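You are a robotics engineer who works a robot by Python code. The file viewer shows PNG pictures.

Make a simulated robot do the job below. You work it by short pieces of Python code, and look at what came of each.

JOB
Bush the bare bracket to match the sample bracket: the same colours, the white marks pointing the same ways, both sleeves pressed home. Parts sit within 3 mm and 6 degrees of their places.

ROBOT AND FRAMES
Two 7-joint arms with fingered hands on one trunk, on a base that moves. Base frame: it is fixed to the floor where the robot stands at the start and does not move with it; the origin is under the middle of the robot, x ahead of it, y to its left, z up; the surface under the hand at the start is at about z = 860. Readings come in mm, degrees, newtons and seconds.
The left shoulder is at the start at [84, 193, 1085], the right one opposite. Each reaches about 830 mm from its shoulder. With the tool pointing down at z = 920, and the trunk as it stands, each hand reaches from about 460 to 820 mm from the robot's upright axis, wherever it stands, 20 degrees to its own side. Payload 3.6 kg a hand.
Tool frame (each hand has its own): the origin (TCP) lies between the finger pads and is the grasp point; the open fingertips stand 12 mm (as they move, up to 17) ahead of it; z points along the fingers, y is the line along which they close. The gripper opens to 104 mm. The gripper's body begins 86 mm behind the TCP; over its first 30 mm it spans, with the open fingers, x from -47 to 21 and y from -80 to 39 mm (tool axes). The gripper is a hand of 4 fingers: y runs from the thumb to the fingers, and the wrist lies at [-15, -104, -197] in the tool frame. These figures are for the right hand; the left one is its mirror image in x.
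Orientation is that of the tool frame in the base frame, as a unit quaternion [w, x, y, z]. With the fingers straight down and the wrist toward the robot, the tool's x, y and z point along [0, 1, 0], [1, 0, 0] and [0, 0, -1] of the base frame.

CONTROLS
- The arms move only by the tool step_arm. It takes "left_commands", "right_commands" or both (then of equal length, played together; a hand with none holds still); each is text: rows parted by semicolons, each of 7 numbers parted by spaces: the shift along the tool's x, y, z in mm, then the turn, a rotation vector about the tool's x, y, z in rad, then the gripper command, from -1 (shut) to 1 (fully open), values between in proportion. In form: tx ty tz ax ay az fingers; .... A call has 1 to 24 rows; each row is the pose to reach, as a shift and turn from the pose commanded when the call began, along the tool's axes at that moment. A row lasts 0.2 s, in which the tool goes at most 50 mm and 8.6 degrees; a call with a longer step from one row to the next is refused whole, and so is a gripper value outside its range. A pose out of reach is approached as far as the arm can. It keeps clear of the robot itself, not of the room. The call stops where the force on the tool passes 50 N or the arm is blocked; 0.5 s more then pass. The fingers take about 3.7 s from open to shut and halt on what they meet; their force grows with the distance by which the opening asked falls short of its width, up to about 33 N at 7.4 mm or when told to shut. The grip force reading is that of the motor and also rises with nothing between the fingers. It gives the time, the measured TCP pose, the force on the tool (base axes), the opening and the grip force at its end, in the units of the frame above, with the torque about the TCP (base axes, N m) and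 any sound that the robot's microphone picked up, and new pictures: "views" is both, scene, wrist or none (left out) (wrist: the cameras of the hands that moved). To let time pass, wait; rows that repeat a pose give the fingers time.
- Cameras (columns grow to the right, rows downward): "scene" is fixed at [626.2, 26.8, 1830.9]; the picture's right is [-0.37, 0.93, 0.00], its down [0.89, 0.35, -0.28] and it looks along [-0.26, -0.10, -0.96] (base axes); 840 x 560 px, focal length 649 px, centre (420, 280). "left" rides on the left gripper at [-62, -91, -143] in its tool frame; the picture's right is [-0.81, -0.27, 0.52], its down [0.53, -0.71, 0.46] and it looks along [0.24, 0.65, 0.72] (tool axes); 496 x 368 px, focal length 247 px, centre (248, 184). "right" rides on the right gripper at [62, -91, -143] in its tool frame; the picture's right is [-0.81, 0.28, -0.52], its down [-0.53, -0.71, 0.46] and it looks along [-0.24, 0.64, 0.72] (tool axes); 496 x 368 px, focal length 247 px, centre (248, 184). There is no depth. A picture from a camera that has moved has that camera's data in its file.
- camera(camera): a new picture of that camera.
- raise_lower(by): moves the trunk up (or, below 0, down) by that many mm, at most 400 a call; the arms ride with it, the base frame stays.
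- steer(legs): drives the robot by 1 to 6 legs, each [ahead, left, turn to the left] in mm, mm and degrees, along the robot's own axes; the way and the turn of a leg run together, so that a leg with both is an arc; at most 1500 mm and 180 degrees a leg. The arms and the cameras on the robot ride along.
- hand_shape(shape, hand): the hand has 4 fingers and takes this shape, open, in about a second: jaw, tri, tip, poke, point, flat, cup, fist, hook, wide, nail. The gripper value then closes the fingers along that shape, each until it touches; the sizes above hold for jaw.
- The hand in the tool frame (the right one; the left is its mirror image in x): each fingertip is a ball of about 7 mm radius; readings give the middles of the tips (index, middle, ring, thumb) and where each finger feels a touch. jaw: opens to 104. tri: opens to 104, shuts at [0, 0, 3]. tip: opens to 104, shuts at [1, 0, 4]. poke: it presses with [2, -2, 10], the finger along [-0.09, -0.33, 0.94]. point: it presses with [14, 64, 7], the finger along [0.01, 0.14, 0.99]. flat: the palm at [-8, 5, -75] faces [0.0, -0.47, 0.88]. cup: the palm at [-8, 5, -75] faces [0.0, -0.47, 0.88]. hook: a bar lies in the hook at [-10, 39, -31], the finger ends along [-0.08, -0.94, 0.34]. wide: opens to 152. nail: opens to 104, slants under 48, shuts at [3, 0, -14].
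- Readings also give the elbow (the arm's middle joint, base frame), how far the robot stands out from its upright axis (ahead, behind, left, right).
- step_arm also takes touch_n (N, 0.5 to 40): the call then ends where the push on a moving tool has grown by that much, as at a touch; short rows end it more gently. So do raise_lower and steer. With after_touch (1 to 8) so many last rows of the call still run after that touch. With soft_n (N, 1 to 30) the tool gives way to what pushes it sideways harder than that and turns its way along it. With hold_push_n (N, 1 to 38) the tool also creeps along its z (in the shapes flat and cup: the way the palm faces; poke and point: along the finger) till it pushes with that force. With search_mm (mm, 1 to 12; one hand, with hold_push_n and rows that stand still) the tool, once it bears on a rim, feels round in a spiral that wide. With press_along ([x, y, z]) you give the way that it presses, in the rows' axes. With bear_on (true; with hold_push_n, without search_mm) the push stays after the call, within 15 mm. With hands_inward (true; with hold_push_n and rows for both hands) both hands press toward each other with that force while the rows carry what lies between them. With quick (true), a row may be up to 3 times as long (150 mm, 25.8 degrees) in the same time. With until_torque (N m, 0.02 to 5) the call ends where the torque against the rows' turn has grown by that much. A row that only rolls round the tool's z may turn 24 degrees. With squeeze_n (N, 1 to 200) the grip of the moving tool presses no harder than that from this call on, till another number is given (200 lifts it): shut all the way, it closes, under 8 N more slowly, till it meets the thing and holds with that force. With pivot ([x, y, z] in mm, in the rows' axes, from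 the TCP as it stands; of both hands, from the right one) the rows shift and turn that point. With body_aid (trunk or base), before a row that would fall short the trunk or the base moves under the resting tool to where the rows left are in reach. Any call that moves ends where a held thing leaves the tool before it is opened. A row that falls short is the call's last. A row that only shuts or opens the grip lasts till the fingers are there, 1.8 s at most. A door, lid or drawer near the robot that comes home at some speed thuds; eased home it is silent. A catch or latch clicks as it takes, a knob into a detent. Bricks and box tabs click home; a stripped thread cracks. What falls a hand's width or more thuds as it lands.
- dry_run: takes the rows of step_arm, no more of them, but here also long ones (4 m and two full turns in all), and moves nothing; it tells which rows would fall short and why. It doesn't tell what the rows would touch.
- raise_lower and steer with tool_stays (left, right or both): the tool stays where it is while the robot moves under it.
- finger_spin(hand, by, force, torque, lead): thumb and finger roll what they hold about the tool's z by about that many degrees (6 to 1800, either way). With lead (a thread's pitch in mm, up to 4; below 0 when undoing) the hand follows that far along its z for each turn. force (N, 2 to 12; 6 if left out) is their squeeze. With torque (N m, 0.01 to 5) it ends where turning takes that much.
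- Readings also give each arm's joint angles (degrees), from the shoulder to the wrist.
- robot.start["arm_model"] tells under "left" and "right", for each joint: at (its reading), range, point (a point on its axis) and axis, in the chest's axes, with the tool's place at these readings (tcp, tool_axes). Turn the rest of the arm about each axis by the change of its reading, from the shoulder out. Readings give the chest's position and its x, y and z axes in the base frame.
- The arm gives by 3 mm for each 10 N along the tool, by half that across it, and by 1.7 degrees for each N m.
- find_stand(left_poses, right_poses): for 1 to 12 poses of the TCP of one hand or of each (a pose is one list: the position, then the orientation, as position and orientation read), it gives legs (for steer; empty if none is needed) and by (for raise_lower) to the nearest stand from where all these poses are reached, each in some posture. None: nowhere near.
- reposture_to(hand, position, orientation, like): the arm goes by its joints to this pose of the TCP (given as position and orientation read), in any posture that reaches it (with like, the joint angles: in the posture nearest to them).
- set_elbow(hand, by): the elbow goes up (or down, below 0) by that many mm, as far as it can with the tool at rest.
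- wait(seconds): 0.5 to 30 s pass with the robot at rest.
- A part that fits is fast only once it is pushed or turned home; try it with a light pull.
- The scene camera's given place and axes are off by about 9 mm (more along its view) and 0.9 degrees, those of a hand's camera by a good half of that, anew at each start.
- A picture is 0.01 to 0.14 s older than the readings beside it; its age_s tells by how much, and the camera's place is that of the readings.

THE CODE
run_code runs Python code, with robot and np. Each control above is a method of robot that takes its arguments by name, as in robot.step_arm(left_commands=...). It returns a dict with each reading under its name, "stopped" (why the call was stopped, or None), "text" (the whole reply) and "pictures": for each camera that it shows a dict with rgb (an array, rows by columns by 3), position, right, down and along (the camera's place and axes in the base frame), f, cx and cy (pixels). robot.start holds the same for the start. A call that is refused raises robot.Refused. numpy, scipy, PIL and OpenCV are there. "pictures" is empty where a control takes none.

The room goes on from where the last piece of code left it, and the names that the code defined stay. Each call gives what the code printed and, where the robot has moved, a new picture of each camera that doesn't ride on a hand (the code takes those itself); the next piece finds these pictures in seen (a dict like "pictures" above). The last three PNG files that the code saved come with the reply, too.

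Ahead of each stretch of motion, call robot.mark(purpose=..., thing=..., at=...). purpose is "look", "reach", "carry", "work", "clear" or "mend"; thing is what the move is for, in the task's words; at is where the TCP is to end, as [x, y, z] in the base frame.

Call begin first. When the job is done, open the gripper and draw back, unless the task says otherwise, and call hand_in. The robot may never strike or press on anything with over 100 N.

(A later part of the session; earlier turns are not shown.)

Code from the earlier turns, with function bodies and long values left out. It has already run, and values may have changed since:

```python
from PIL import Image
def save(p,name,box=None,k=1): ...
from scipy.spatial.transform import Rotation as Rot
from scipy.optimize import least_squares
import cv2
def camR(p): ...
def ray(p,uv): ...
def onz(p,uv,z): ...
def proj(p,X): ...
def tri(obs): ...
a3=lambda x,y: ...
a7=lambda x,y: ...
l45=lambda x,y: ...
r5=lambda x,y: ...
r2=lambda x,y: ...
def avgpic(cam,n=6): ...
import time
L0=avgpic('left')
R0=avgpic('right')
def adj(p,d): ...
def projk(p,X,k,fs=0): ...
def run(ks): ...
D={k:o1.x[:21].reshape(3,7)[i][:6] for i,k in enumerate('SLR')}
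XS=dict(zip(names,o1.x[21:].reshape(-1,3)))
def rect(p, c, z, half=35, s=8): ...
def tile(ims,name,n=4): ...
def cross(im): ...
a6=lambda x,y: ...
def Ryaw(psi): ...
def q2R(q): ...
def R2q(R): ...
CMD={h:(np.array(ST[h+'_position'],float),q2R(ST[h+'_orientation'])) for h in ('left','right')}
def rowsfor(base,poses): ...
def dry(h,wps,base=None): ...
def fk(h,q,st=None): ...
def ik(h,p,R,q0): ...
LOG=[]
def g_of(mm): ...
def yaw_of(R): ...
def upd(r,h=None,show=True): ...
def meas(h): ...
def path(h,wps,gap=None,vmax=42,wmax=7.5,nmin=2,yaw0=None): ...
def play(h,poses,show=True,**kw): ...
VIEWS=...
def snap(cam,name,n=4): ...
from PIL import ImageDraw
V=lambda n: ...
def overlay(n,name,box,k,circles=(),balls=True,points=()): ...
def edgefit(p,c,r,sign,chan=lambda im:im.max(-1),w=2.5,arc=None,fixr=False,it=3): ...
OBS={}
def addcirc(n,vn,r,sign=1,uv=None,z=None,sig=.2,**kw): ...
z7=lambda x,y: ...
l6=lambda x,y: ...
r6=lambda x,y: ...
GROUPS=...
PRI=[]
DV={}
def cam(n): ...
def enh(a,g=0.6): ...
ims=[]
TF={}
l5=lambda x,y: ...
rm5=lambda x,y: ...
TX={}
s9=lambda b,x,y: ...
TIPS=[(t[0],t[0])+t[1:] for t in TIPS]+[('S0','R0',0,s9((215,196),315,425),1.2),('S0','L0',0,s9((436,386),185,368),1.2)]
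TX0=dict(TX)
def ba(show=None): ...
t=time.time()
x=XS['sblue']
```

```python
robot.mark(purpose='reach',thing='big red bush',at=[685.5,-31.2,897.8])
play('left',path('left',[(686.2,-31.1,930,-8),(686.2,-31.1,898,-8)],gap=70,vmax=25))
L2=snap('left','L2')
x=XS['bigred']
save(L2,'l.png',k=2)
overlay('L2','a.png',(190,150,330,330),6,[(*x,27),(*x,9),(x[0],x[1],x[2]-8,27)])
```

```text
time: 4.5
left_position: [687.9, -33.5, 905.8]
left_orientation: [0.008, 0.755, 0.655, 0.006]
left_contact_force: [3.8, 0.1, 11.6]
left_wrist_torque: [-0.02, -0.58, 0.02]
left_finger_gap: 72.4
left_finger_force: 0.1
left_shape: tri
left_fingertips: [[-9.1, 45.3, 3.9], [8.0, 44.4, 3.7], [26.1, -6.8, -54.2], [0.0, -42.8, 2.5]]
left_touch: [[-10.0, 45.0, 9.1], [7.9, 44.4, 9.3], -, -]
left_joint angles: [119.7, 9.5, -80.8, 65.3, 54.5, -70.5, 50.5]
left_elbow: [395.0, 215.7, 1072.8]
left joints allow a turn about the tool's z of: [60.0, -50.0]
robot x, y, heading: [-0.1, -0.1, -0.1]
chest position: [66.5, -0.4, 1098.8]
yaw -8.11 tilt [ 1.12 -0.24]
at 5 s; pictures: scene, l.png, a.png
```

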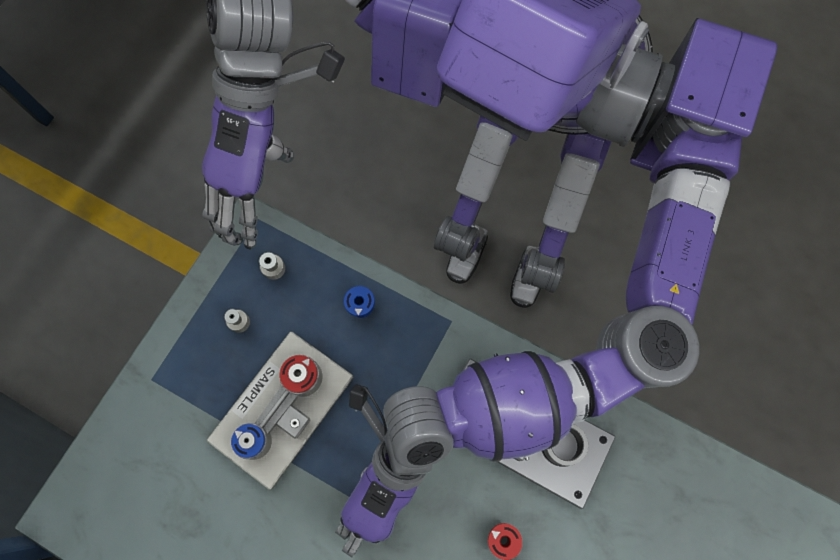

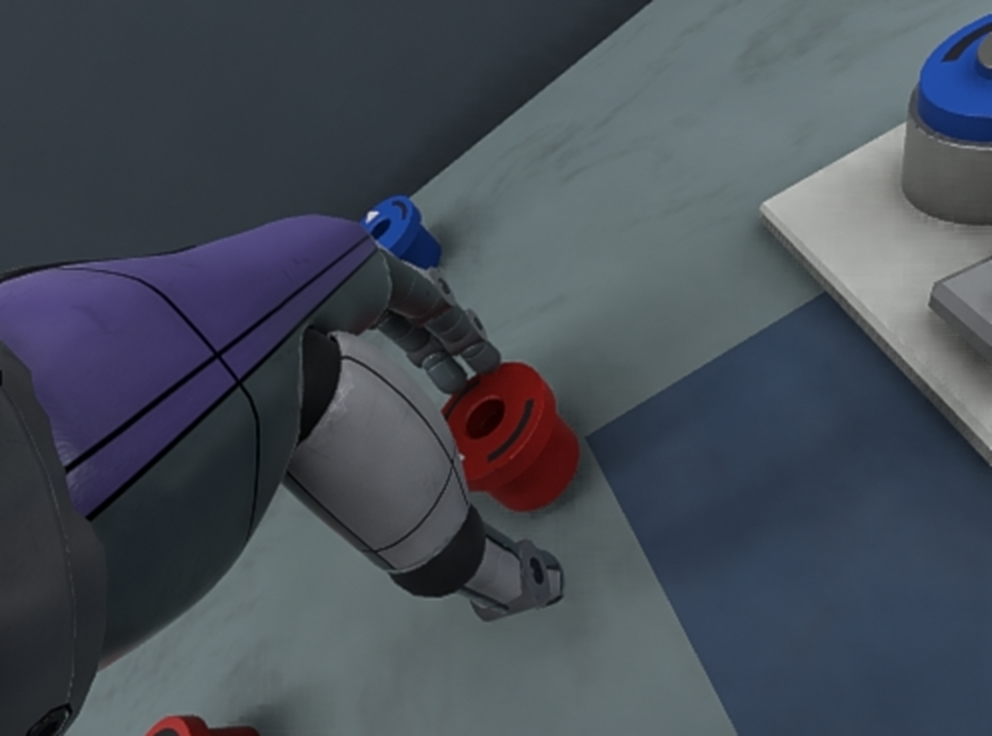

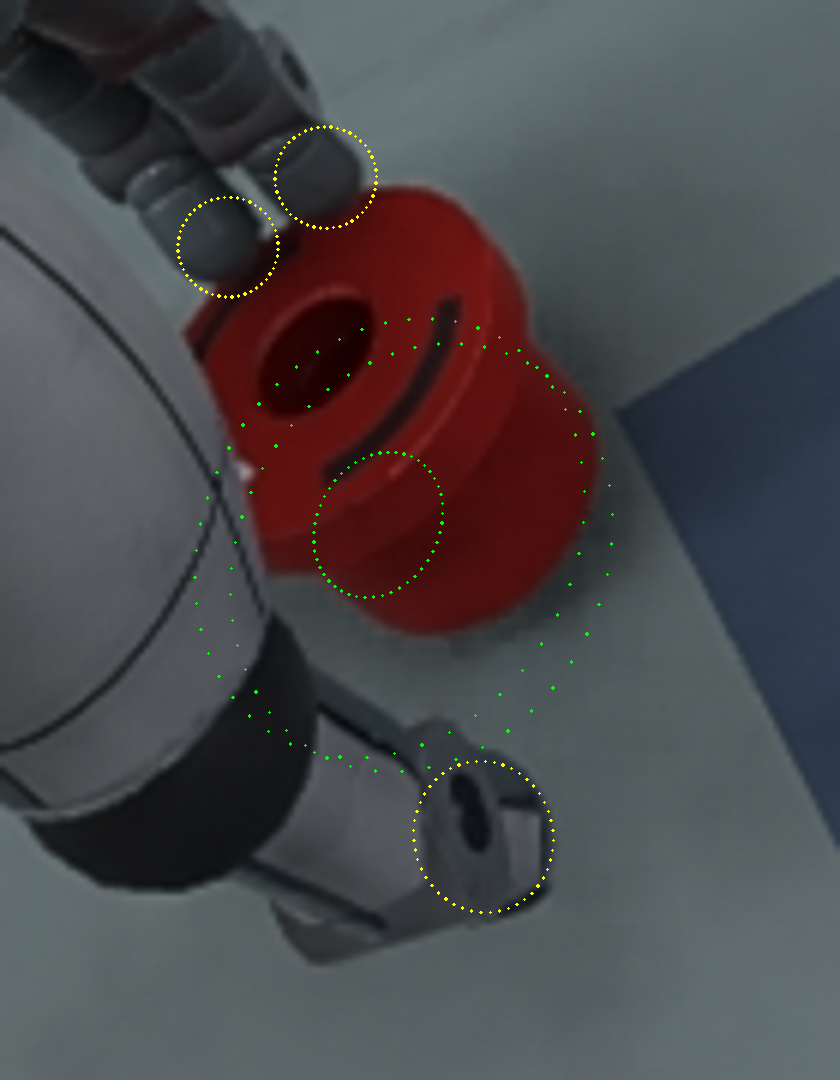

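```python
z6=lambda x,y:np.array((190+x/6,150+y/6))
p=cam('L2')
sets=[(9,0,[(371,318),(345,298),(300,312),(268,350),(258,390),(285,416),(330,402),(362,362)]),
(27,0,[(410,186),(460,205),(490,255),(492,310),(470,380),(430,440),(380,490),(320,525),(265,538),(185,333)]),
(27,8,[(528,320),(520,370),(480,450),(420,515),(330,572),(270,573)]),
(21,37,[(600,460),(580,540),(520,603),(440,635)])]
def f(x):
    n=np.array([x[3],x[4],1]);n/=np.linalg.norm(n);r=[]
    for rad,h,P in sets:
        c=x[:3]-n*h
        for u in P:
            o,d=ray(p,z6(*u));X=o+d*((c-o)@n)/(d@n);r.append((np.linalg.norm(X-c)-rad)*(.3 if h>10 else 1))
    return r
o=least_squares(f,[705,-30,903,.4,0]);n=np.r_[o.x[3:],1];n/=np.linalg.norm(n)
print(o.x,n,np.degrees(np.arccos(n[2])),'bottom',o.x[:3]-38*n,o.fun)
pp,R=meas('left')
for t in ([-10,45,9.1],[7.9,44.4,9.3]):
    X=pp+R@t;print(X,(X-o.x[:3])@n,np.linalg.norm(X-o.x[:3]))
print(proj(p,XS['mat3']),z6(615,411),proj(p,XS['sc2']),np.array([759,207])/2)
print(rowsfor((np.array([683.5,-31.7,960]),Ryaw(-8)),[(np.array([686.2,-31.1,898]),Ryaw(-8),g_of(70))]))
R2=snap('right','R2');S2=snap('scene','S2')
save(R2,'r.png',(80,40,200,130),9)
save(dict(rgb=enh(L2['rgb'],.6)),'l.png',(190,150,330,330),6)
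```

```text
[708.9  -35.3  902.09   0.21  -0.02] [ 0.21 -0.02  0.98] 12.043740205308803 bottom [701.02 -34.39 864.92] [ 0.11 -0.24 -0.1  -0.29  0.05  0.3   0.61  0.08  0.34  0.08 -0.13 -0.05  0.17  0.11  0.22 -0.1  -0.62  0.38  0.11 -0.16 -0.55 -0.64  0.48 -0.12  0.25  0.38
  0.18  0.13]
[731.21 -49.79 897.61] 0.5969571657651399 26.974933907938894
[733.14 -31.98 897.38] 0.3387008498083536 24.920588215987618
[293.61 219.41] [292.5 218.5] [380.66 104.18] [379.5 103.5]
0.97 2.59 62.00 0.00000 0.00000 0.00000 0.3462
at 5 s; pictures: r.png, l.png
```

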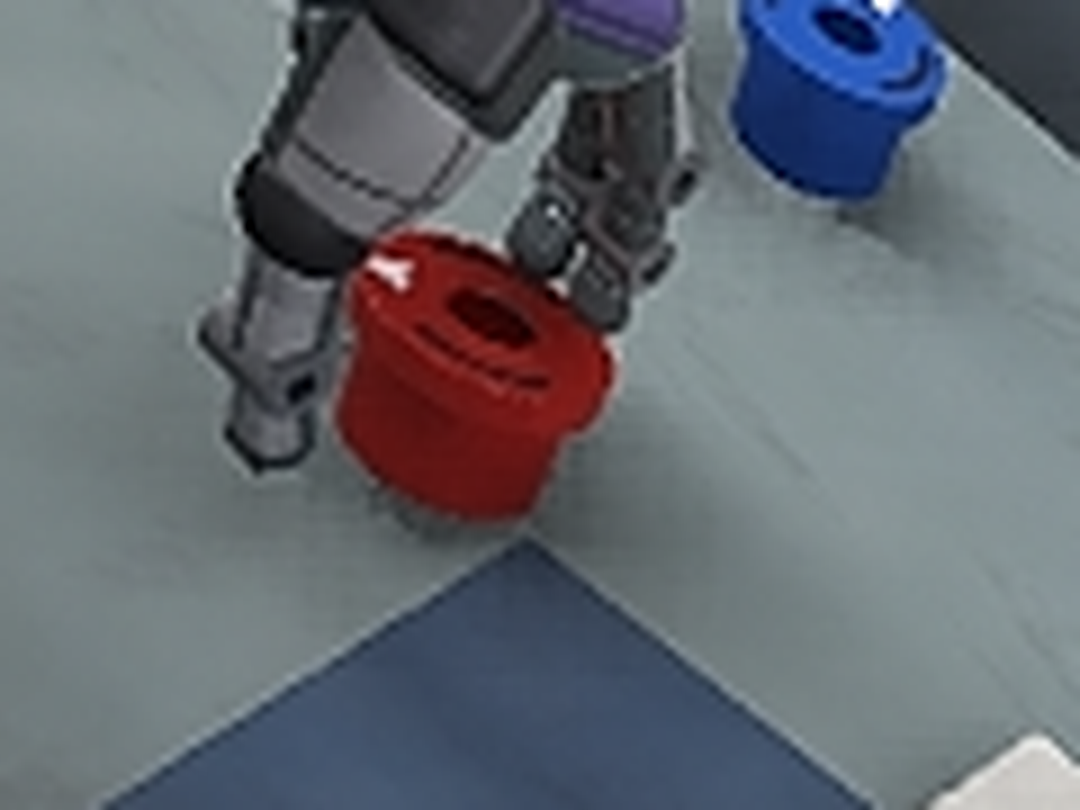

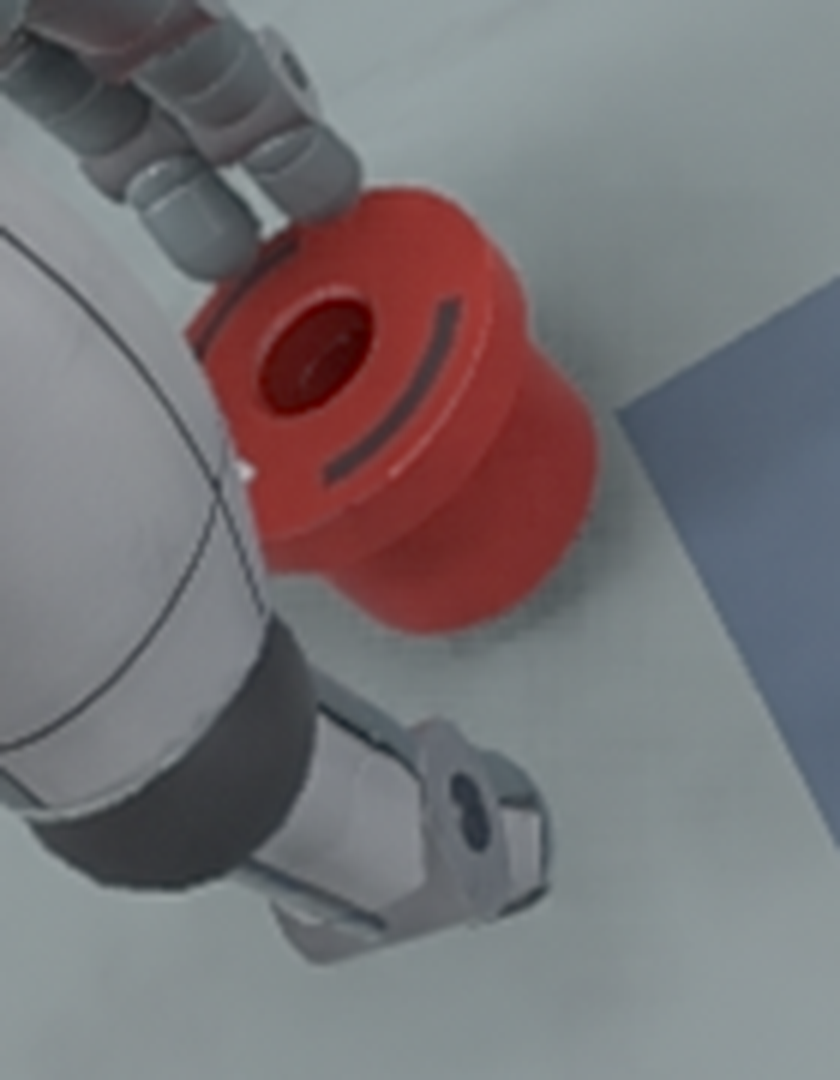

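```python
robot.mark(purpose='mend',thing='big red bush',at=[700.6,-34.4,922])
Ry=Ryaw(-8)
ps=[(np.array(p),Ry,g_of(g)) for p,g in [((685.5,-31.1,902),70),((684,-31.1,906),70),((683,-31.1,910),70),((683,-31.1,914),84),((685,-31.5,918),84),((690,-32.3,921),84),((697,-33.6,922),84),((701.2,-34.3,922),84)]]
play('left',ps)
L3=snap('left','L3');R3=snap('right','R3')
x=np.array([700.6,-34.4,898.1])
print(edgefit(cam('L3'),x,9,1,w=3.5),edgefit(cam('R3'),x,9,1,w=3.5))
overlay('L3','a.png',(190,150,330,330),6,[(*x,27),(*x,9),(x[0],x[1],x[2]-8,27)])
save(R3,'r.png',(80,30,200,130),8)
```

```text
time: 6.6
left_position: [702.4, -33.6, 921.1]
left_orientation: [0.0, 0.756, 0.655, -0.002]
left_contact_force: [-1.0, 0.1, 0.6]
left_wrist_torque: [0.01, 0.01, -0.03]
left_finger_gap: 84.9
left_finger_force: 0.0
left_shape: tri
left_fingertips: [[-7.9, 49.1, 4.7], [9.0, 49.4, 3.9], [26.1, -6.8, -54.2], [-0.5, -50.3, 3.0]]
left_joint angles: [121.4, 6.2, -78.9, 57.5, 57.3, -71.0, 44.9]
left_elbow: [396.2, 195.8, 1084.8]
left joints allow a turn about the tool's z of: [50.0, -50.0]
robot x, y, heading: [-0.2, -0.1, -0.1]
chest position: [66.9, -0.4, 1098.7]
yaw -8.19 tilt [-0.17 -0.15]
(array([699.11, -34.55, 898.1 ]), np.float64(9.053740936949826), np.float64(0.10157271136733748), np.float64(1.0)) (array([699.61, -34.54, 898.1 ]), np.float64(8.980111381726214), np.float64(0.19232218638840948), np.float64(1.0))
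at 7 s; pictures: scene, a.png, r.png
```

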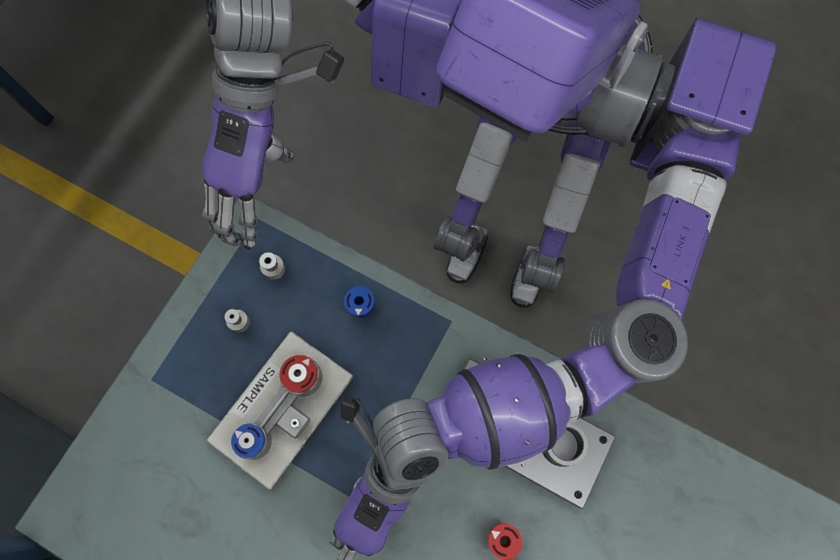

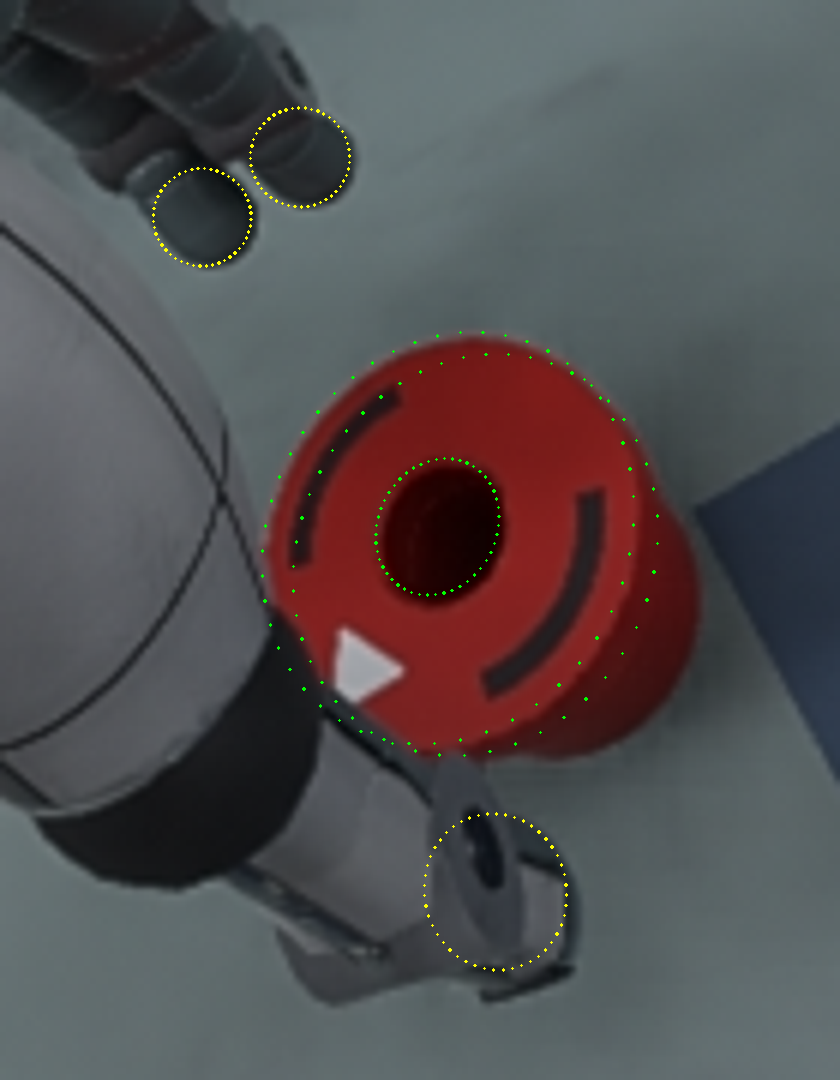

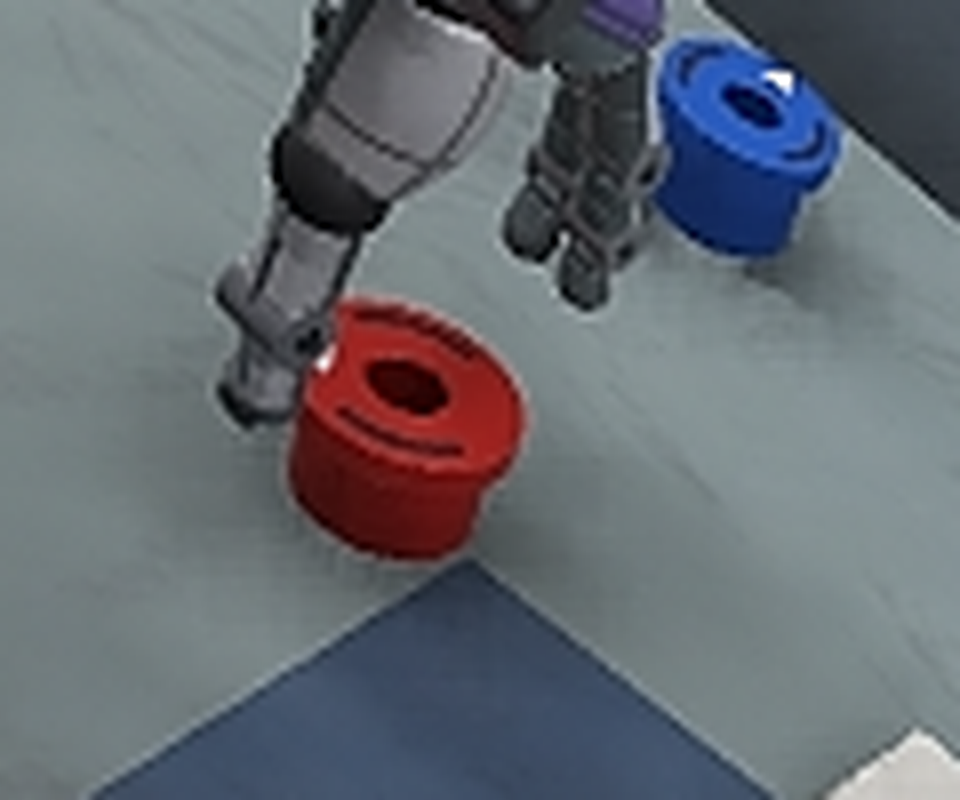

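```python
robot.mark(purpose='reach',thing='big red bush',at=[699.3,-34.5,897.8])
play('left',path('left',[(699.2,-34.7,912,-8),(699.2,-34.7,898.2,-8)],vmax=5),touch_n=4)
L4=snap('left','L4');R4=snap('right','R4')
x=np.array([699.2,-34.5,898.1])
print(edgefit(cam('L4'),x,9,1,w=3.5))
overlay('L4','a.png',(190,150,330,330),6,[(*x,27),(*x,9),(x[0],x[1],x[2]-8,27)])
save(R4,'r.png',(80,30,200,130),8)
```

```text
time: 8.4
left_position: [699.8, -35.9, 896.4]
left_orientation: [-0.001, 0.756, 0.655, -0.001]
left_contact_force: [-0.2, 0.3, -0.1]
left_wrist_torque: [0.0, 0.02, 0.02]
left_finger_gap: 84.9
left_finger_force: 0.0
left_shape: tri
left_fingertips: [[-7.9, 49.1, 4.7], [9.0, 49.4, 3.9], [26.1, -6.8, -54.2], [-0.5, -50.3, 3.0]]
left_joint angles: [120.6, 6.7, -82.0, 58.6, 57.4, -68.6, 47.2]
left_elbow: [395.8, 199.8, 1071.3]
left joints allow a turn about the tool's z of: [50.0, -50.0]
robot x, y, heading: [-0.2, -0.1, -0.1]
chest position: [67.9, 0.0, 1095.3]
yaw -8.19 tilt [-0.16  0.01]
(array([700.24, -35.17, 898.1 ]), np.float64(9.14505866046484), np.float64(0.09716932335351025), np.float64(1.0))
at 8 s; pictures: scene, a.png, r.png
```

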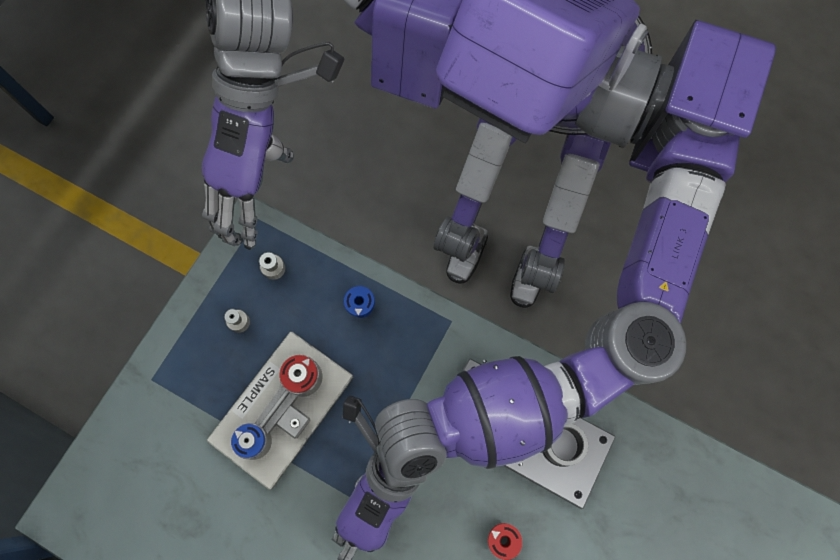

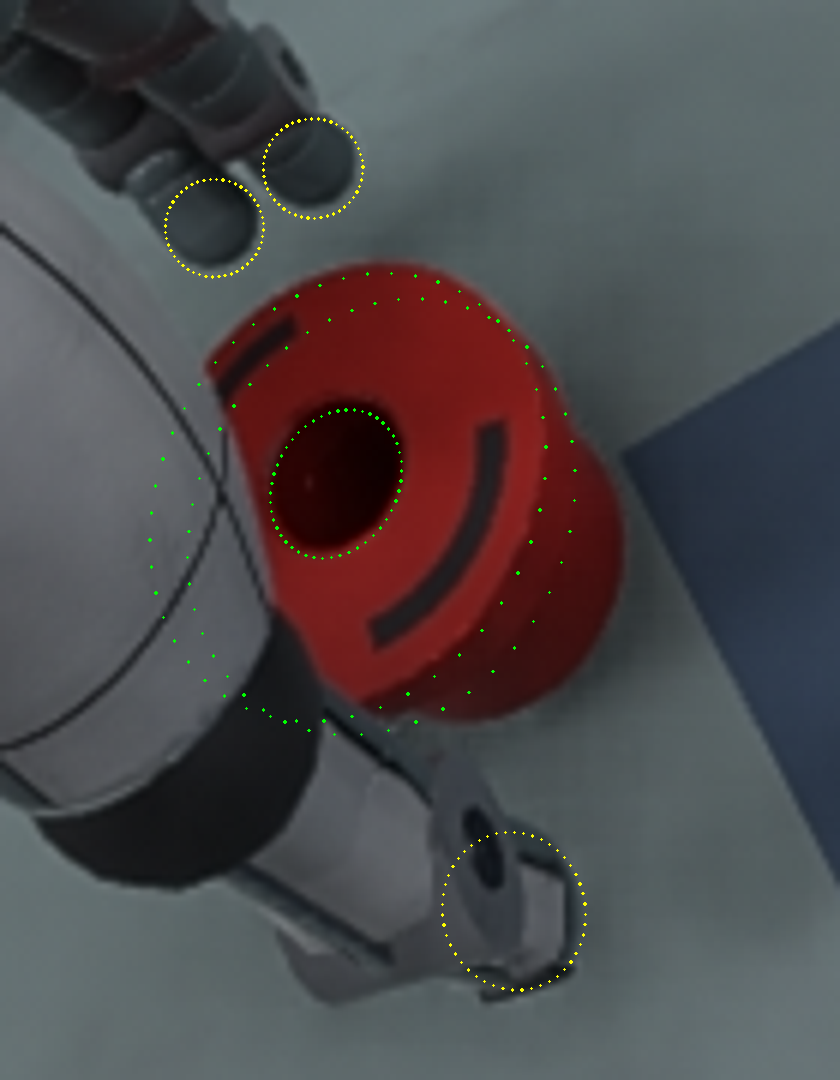

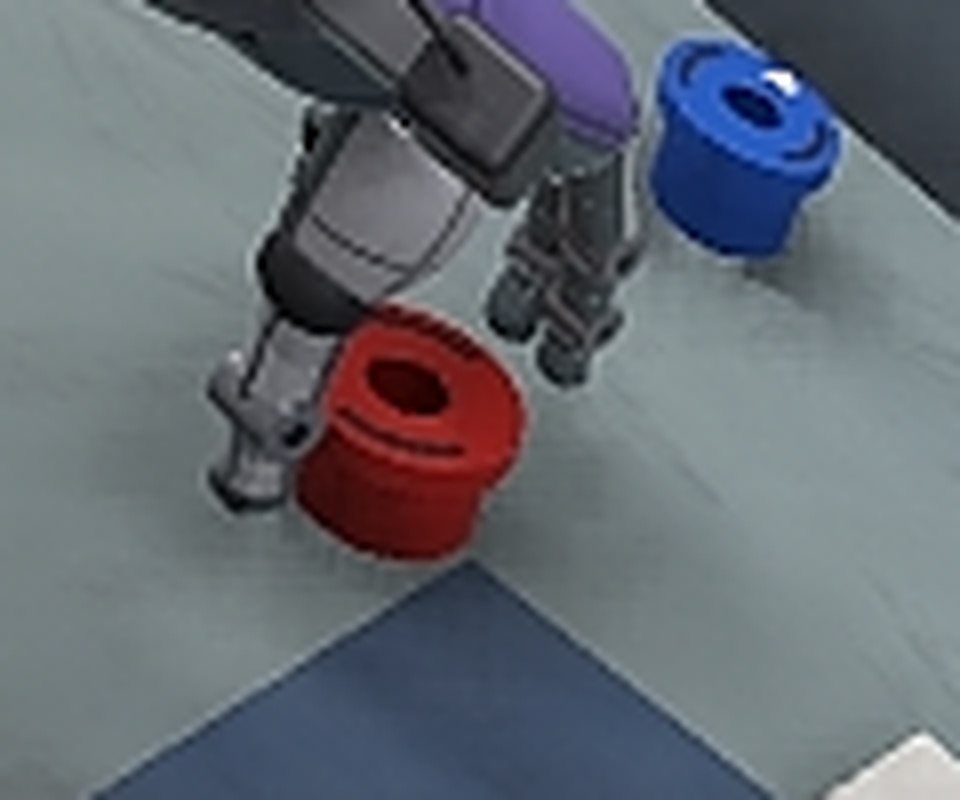

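```python
for v in VIEWS:
    if 'pose' in v:
        p,R=v['pose'];print(v['n'],R.T@(v['p']['position']-p),np.round(R.T@camR(v['p']),4).T.ravel()*100, v['p']['position'])
print([ (l['time'],l['right_position']) for l in LOG])
```

```text
L0 [ -63.27  -90.59 -142.  ] [-80.99 -27.74  51.69  53.39 -71.35  45.36  24.3   64.34  72.6 ] [ 418.7  -20.2 1275.4]
R0 [  61.7   -90.4  -142.92] [-81.1   27.7  -51.53 -53.31 -71.26  45.6  -24.08  64.46  72.56] [ 310.2 -209.4 1270.7]
L1 [ -61.7   -90.54 -142.83] [-81.05 -27.64  51.64  53.34 -71.24  45.6   24.18  64.51  72.49] [ 584.7  -80.  1102.8]
L2 [ -62.07  -89.66 -142.63] [-81.05 -27.38  51.78  53.26 -71.26  45.67  24.4   64.59  72.34] [ 587.6  -81.7 1046.7]
R2 [  61.7   -90.4  -142.82] [-81.1   27.68 -51.54 -53.32 -71.24  45.63 -24.09  64.49  72.53] [ 309.7 -209.4 1270.7]
L3 [ -63.8   -91.78 -142.27] [-80.85 -27.58  51.98  53.47 -71.32  45.33  24.57  64.45  72.41] [ 602.9  -83.3 1063.8]
R3 [  61.8   -90.4  -143.02] [-81.09  27.69 -51.55 -53.32 -71.26  45.6  -24.11  64.47  72.55] [ 310.2 -209.4 1270.8]
L4 [ -62.6   -89.8  -143.53] [-81.05 -27.48  51.74  53.27 -71.32  45.57  24.38  64.49  72.44] [ 602.4  -85.1 1040.2]
R4 [  61.7   -90.4  -142.92] [-81.09  27.69 -51.55 -53.32 -71.25  45.6  -24.1   64.47  72.55] [ 310.1 -209.3 1270.8]
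[(0.9, [400.7, -271.3, 1128.0]), (3.2, [400.8, -271.3, 1128.0]), (4.5, [400.3, -271.3, 1128.1]), (6.6, [400.8, -271.4, 1128.0]), (8.4, [400.7, -271.2, 1128.1])]
at 8 s; pictures: none, as the robot has not moved
```

```python
def grip(h,mm,n=1,**kw): return play(h,[(CMD[h][0],CMD[h][1],g_of(mm))]*n,**kw)
robot.mark(purpose='reach',thing='big red bush',at=[699.3,-34.5,897.8])
grip('left',0,squeeze_n=25)
L5=snap('left','L5');R5=snap('right','R5')
x=np.array([699.6,-34.8,898.1])
print(edgefit(cam('L5'),x,9,1,w=3.5))
overlay('L5','a.png',(190,150,330,330),6,[(*x,27),(*x,9),(x[0],x[1],x[2]-8,27)])
save(R5,'r.png',(80,30,200,130),8)
```

```text
time: 10.5
left_position: [699.7, -36.3, 896.4]
left_orientation: [0.0, 0.756, 0.655, -0.002]
left_contact_force: [0.2, 0.1, 0.2]
left_mean force: [0.09, 0.16, -0.01]
left_wrist_torque: [-0.03, 0.0, 0.0]
left_finger_gap: 43.3
left_finger_force: 25.3
left_shape: tri
left_fingertips: [[-8.8, 29.9, 3.7], [9.7, 29.5, 3.7], [25.1, -6.6, -60.2], [0.5, -31.6, 3.2]]
left_touch: [[-7.5, 24.5, 3.3], [7.8, 24.0, 3.9], -, [-0.5, -26.9, 3.4]]
left_joint angles: [120.6, 6.7, -82.0, 58.6, 57.4, -68.6, 47.2]
left_elbow: [395.8, 199.8, 1071.3]
left joints allow a turn about the tool's z of: [50.0, -50.0]
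robot x, y, heading: [-0.2, -0.1, -0.1]
chest position: [67.9, -0.1, 1095.3]
yaw -8.19 tilt [-0.17 -0.15]
(array([700.62, -35.08, 898.1 ]), np.float64(9.137993278212848), np.float64(0.1005164514895931), np.float64(1.0))
at 10 s; pictures: scene, a.png, r.png
```

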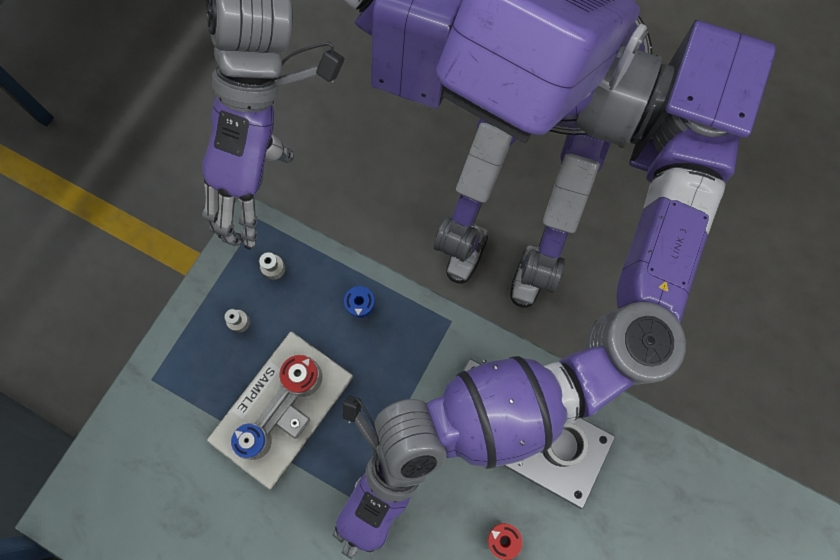

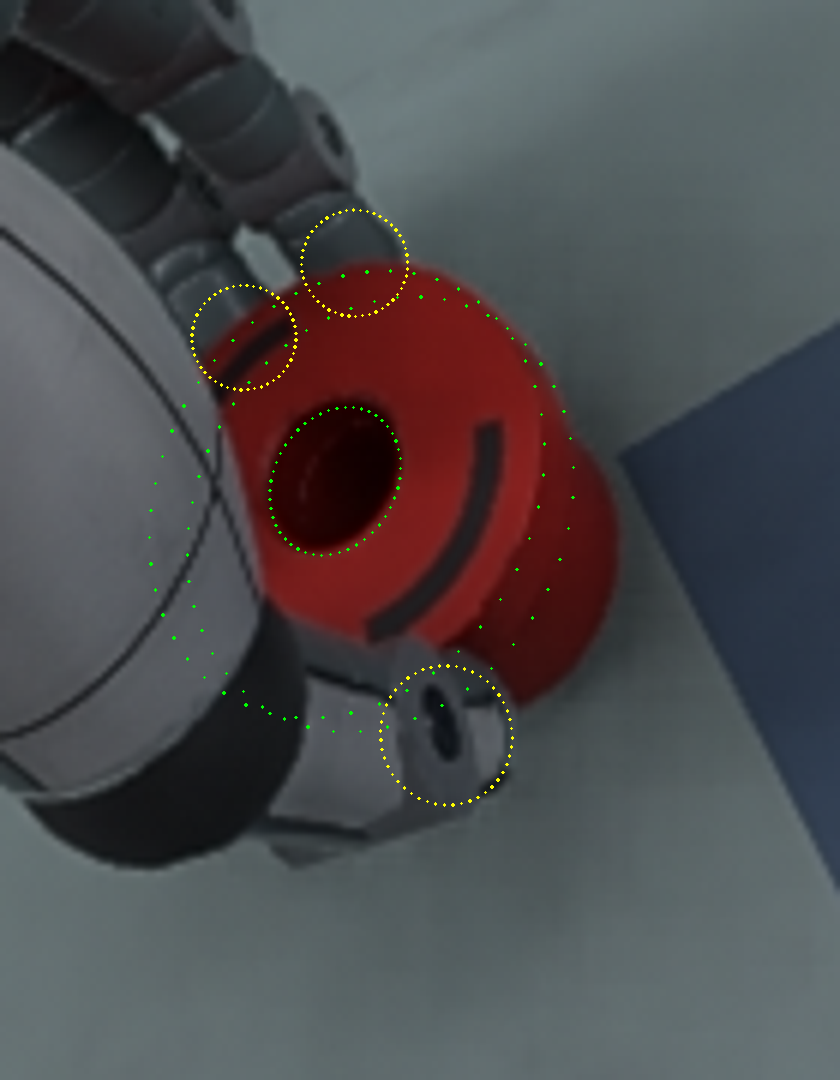

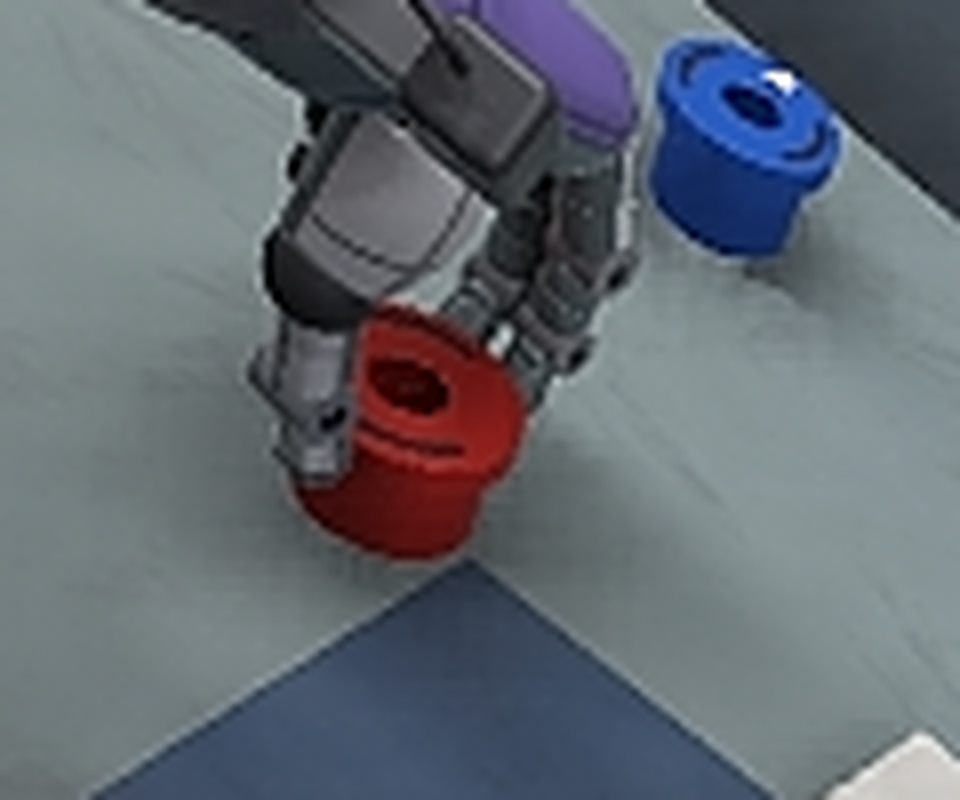

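```python
MT=np.array([-62.1,-90.7,-142.8]);MR=camR(dict(right=[-.8103,-.2760,.5170],down=[.5333,-.7128,.4553],along=[.2427,.6447,.7249]))
Mx=np.diag([-1.,1,1])
MOUNT={'L':(MT,MR),'R':(Mx@MT,Mx@MR@Mx)}
def fuse(v,cmd=None):
    if 'raw' not in v: v['raw']=(v['pose'],dict(v['p']))
    (p,R),pc=v['raw'];t,M=MOUNT[v['c']]
    Rc=camR(pc)@M.T;Rm=Rot.from_matrix(np.array([R,Rc])).mean().as_matrix()
    ps=[p,np.array(pc['position'])-Rm@t]+([np.array(cmd)] if cmd is not None else [])
    pm=np.mean(ps,0);v['pose']=(pm,Rm);q=dict(pc);q['position']=pm+Rm@t;W=Rm@M;q['right'],q['down'],q['along']=W.T;v['p']=q
    return ps
off=np.array([0.1,-0.7,-0.9])
cm={'L0':(509.2,43.2,1133.4),'L1':(683.5,-31.7,960),'L3':(701.2,-34.3,922),'L4':(699.2,-34.7,898.2),'L5':(699.2,-34.7,898.2)}
for v in VIEWS:
    if 'pose' in v: fuse(v,cm[v['n']]+off if v['n'] in cm else None)
def corner(n,vn,uv=None,win=4,sig=.4):
    p=cam(vn);uv=proj(p,XS[n]) if uv is None else np.array(uv,float)
    g=np.asarray(p['rgb'],np.float32).mean(-1);c=np.array([[uv-.5]],np.float32)
    cv2.cornerSubPix(g,c,(win,win),(-1,-1),(3,40,.001));u=c[0,0]+.5;print(n,vn,u,u-uv);OBS[(n,vn)]=(u.astype(float),sig)
for vn in ('L1','L2','L3','L4'): corner('mat3',vn,win=3)
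XS['red2']=np.array([699.5,-34.6,898.1]);GROUPS[-1].append('red2')
for vn in ('L3','L4','R3'): addcirc('red2',vn,9)
OBS[('red2','R0')]=OBS.pop(('red2','R3'))
# left fingertips seen from the right camera
r8=lambda x,y:np.array((80+x/8,30+y/8))
TIPS+=[('R0','L3',0,r8(585,283),.8),('R0','L3',1,r8(529,237),.8),('R0','L4',0,r8(563,361),.8),('R0','L4',1,r8(511,316),.8)]
# eyes
XS['eyeB']=np.array([517,192,907.]);XS['eyeS']=np.array([504.5,77.5,907.])
gray=lambda im:im.mean(-1)
for z in (903,905,907,909):
    print(z)
    c=onz(cam('S0'),a6(882,445),z);print(edgefit(cam('S0'),c,22,1,gray,arc=(40,200)),edgefit(cam('S0'),c,29,-1,gray,arc=(-70,30)))
    c=onz(cam('L0'),l45(138,1122),z);print(edgefit(cam('L0'),c,22,1,gray,arc=(50,230)))
    c=onz(cam('L0'),l45(448,1009),z);print(edgefit(cam('L0'),c,18,1,gray))
ba(['bigred','red2','bluenear','mat1','pc1','pc2','screw1','screw3','sred','sblue'])
tile([cross(rect(cam(v),XS[n],907,40,6)) for v,n in (('S0','eyeB'),('L0','eyeB'),('L0','eyeS'))]+[cross(rect(cam(v),XS[n],XS[n][2],40,6)) for v,n in (('L1','bigred'),('L3','red2'),('L5','red2'))],'a.png',3)
```

```text
mat3 L1 [309.79 231.98] [-0.49  1.08]
mat3 L2 [293.05 218.76] [-0.  0.]
mat3 L3 [303.93 236.37] [-1.89  1.16]
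mat3 L4 [291.87 227.44] [-1.38  1.65]
red2 L3 [699.68 -34.45 898.1 ] r 9.06 e 0.10 f 1.00 moved px [-0.25 -0.07]
red2 L4 [699.32 -34.8  898.1 ] r 9.13 e 0.10 f 1.00 moved px [0.32 0.03]
red2 R3 [699.42 -35.   898.1 ] r 8.96 e 0.18 f 1.00 moved px [0.17 0.15]
903
(array([516.48, 193.42, 903.  ]), np.float64(22.870256333439386), np.float64(0.10701873506950577), np.float64(1.0)) (array([517.46, 192.58, 903.  ]), np.float64(28.44934604097469), np.float64(0.11343481995566052), np.float64(1.0))
(array([521.86, 199.47, 903.  ]), np.float64(23.154641085840105), np.float64(0.17764734234362933), np.float64(1.0))
(array([507.43,  80.15, 903.  ]), np.float64(19.592807532393774), np.float64(0.1243351872045011), np.float64(1.0))
905
(array([516.72, 193.07, 905.  ]), np.float64(22.8161861921909), np.float64(0.11044885301657814), np.float64(1.0)) (array([517.8 , 192.19, 905.  ]), np.float64(28.286222592778184), np.float64(0.11205172682652176), np.float64(1.0))
(array([521.32, 198.27, 905.  ]), np.float64(23.036966931185745), np.float64(0.20412639178600145), np.float64(1.0))
(array([506.94,  79.63, 905.  ]), np.float64(19.484204317632017), np.float64(0.12759474383027225), np.float64(1.0))
907
(array([516.93, 192.76, 907.  ]), np.float64(22.747186465428953), np.float64(0.10920859886732615), np.float64(1.0)) (array([517.9 , 191.89, 907.  ]), np.float64(28.351235649151228), np.float64(0.10660017606980787), np.float64(1.0))
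(array([520.71, 197.15, 907.  ]), np.float64(22.8588010098757), np.float64(0.1992504836976341), np.float64(1.0))
(array([506.47,  79.12, 907.  ]), np.float64(19.380419756763583), np.float64(0.11859909787565215), np.float64(1.0))
909
(array([517.18, 192.38, 909.  ]), np.float64(22.721449029514115), np.float64(0.10327804159578591), np.float64(1.0)) (array([518.19, 191.5 , 909.  ]), np.float64(28.230004814547677), np.float64(0.1061897834970651), np.float64(1.0))
(array([520.22, 195.97, 909.  ]), np.float64(22.789794734093896), np.float64(0.19765893956557612), np.float64(1.0))
(array([506. ,  78.6, 909. ]), np.float64(19.278985294568972), np.float64(0.11295527804671224), np.float64(1.0))
chi2 88.91138398197309 dof 170
S [ -0.74  -5.26 -14.04   0.21  -0.7    0.01] [1.49 2.32 1.63 0.14 0.11 0.07]
L [-2.25  1.45  2.38 -0.31  0.55  0.19] [0.58 0.56 1.06 0.12 0.13 0.11]
R [ 0.18  4.05 -3.39 -0.38 -0.04  0.48] [0.6  0.58 1.16 0.1  0.11 0.11]
bigred [686.24 -31.42 896.6 ] [0.83 0.47 1.15]
bluenear [ 431.77 -162.58  896.44] [0.79 0.49 1.19]
mat1 [401.65 -22.36 857.53] [0.87 0.69 1.88]
pc1 [560.14  10.18 869.52] [0.89 0.65 1.65]
pc2 [479.04 260.72 869.58] [0.97 1.18 1.68]
red2 [700.19 -35.06 896.61] [0.94 0.51 1.22]
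sblue [ 678.77 -225.51  915.12] [0.9  0.54 1.13]
screw1 [548.58  25.39 874.39] [0.87 0.64 1.49]
screw3 [574.46 234.22 874.36] [0.97 1.04 1.52]
sred [ 566.78 -198.97  915.1 ] [0.84 0.46 1.15]
at 10 s; pictures: a.png
```

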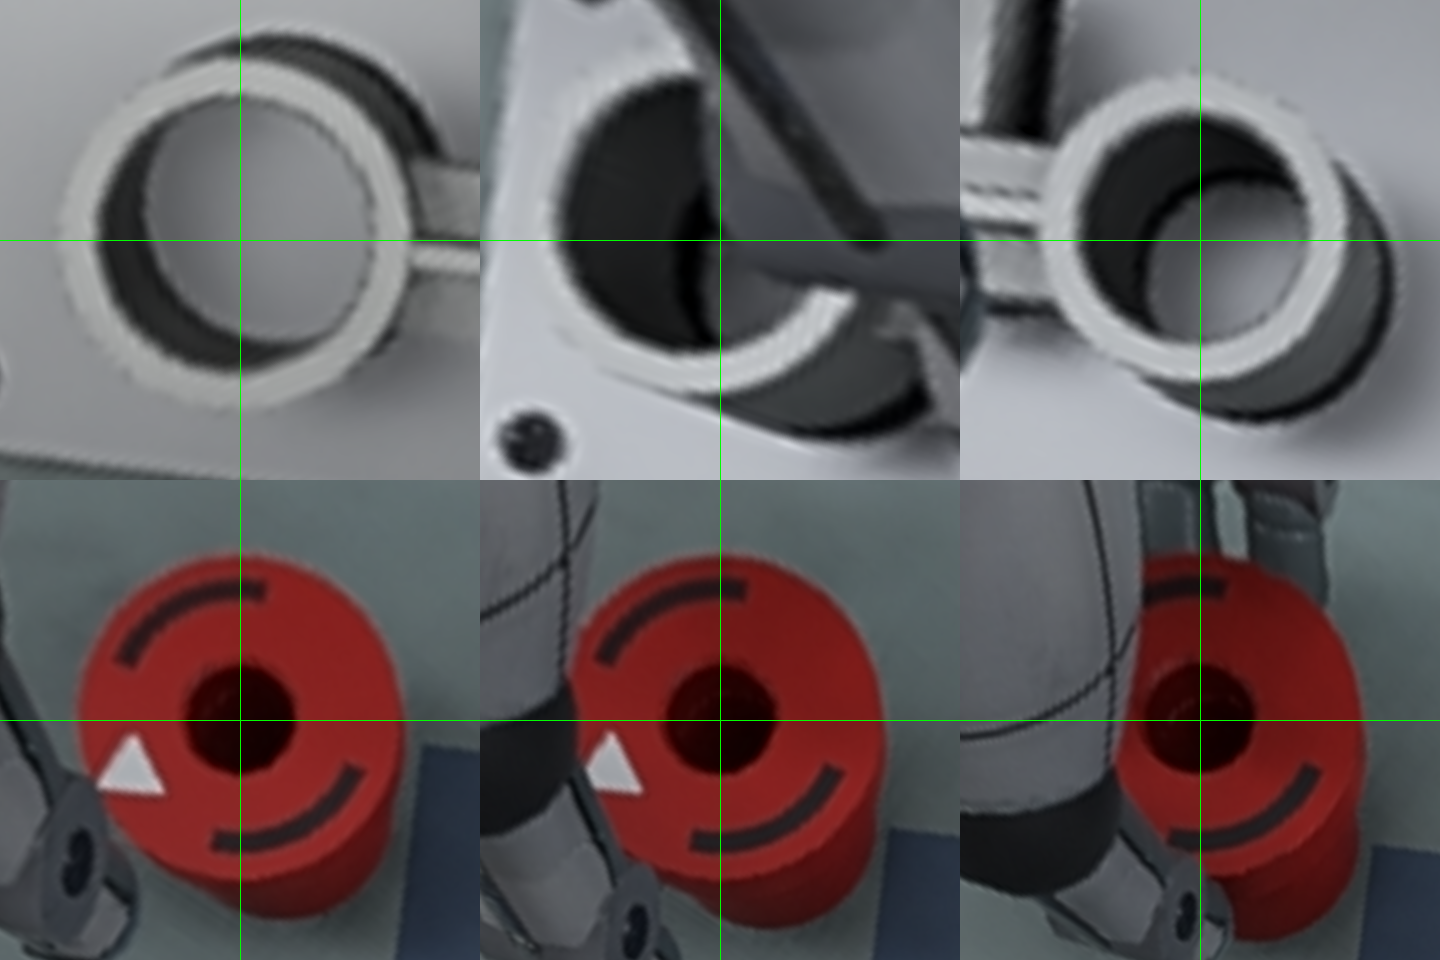

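```python
for vn in ('L3','L4'): OBS.pop(('mat3',vn))
OBS[('mat3','L1')]=(z7(843,636),.4);OBS[('mat3','L2')]=(z6(615,411),.4);OBS[('mat3','L3')]=(z6(692,509),.4);OBS[('mat3','L4')]=(z6(619,454),.4)
robot.mark(purpose='carry',thing='big red bush',at=[518,192,923])
ps=path('left',[(699.2,-34.7,985,-8),(530,178,1000,-41.6),(518,192,982,-41.6)])
print(len(ps))
play('left',ps)
def snapL(name,h='left',free=True,n=4):
    p=snap(h,name,n);print(name,np.array(fuse(V(name),CMD[h][0]+OFF[h] if free else None)).ravel());return p
OFF={'left':off,'right':np.zeros(3)}
L6=snapL('L6');S6=snap('scene','S6')
save(L6,'l.png',k=2.5)
overlay('L6','a.png',(190,150,340,330),6,[(518,192,915,22.8),(518,192,915,28.5)])
```

```text
10
time: 13.1
left_position: [517.1, 191.3, 980.1]
left_orientation: [0.0, 0.912, 0.411, 0.0]
left_contact_force: [0.2, 0.5, -0.7]
left_wrist_torque: [0.0, -0.03, -0.03]
left_finger_gap: 41.5
left_finger_force: 24.4
left_shape: tri
left_fingertips: [[-8.8, 29.9, 3.7], [7.8, 30.4, 3.6], [24.7, -3.7, -65.6], [0.5, -31.6, 3.2]]
left_touch: [[-8.1, 24.7, 3.5], [7.0, 25.9, 4.2], -, [0.2, -27.0, 3.1]]
left_joint angles: [118.0, 63.0, -65.9, 111.9, 90.2, -72.0, 7.8]
left_elbow: [249.7, 458.9, 1085.3]
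left joints allow a turn about the tool's z of: [160.0, -180.0]
robot x, y, heading: [-0.2, -0.1, -0.1]
chest position: [68.4, -0.1, 1097.7]
yaw -41.48 tilt [0. 0.]
L6 [517.1  191.3  980.1  518.27 190.68 980.89 518.1  191.3  981.1 ]
at 13 s; pictures: scene, l.png, a.png
```

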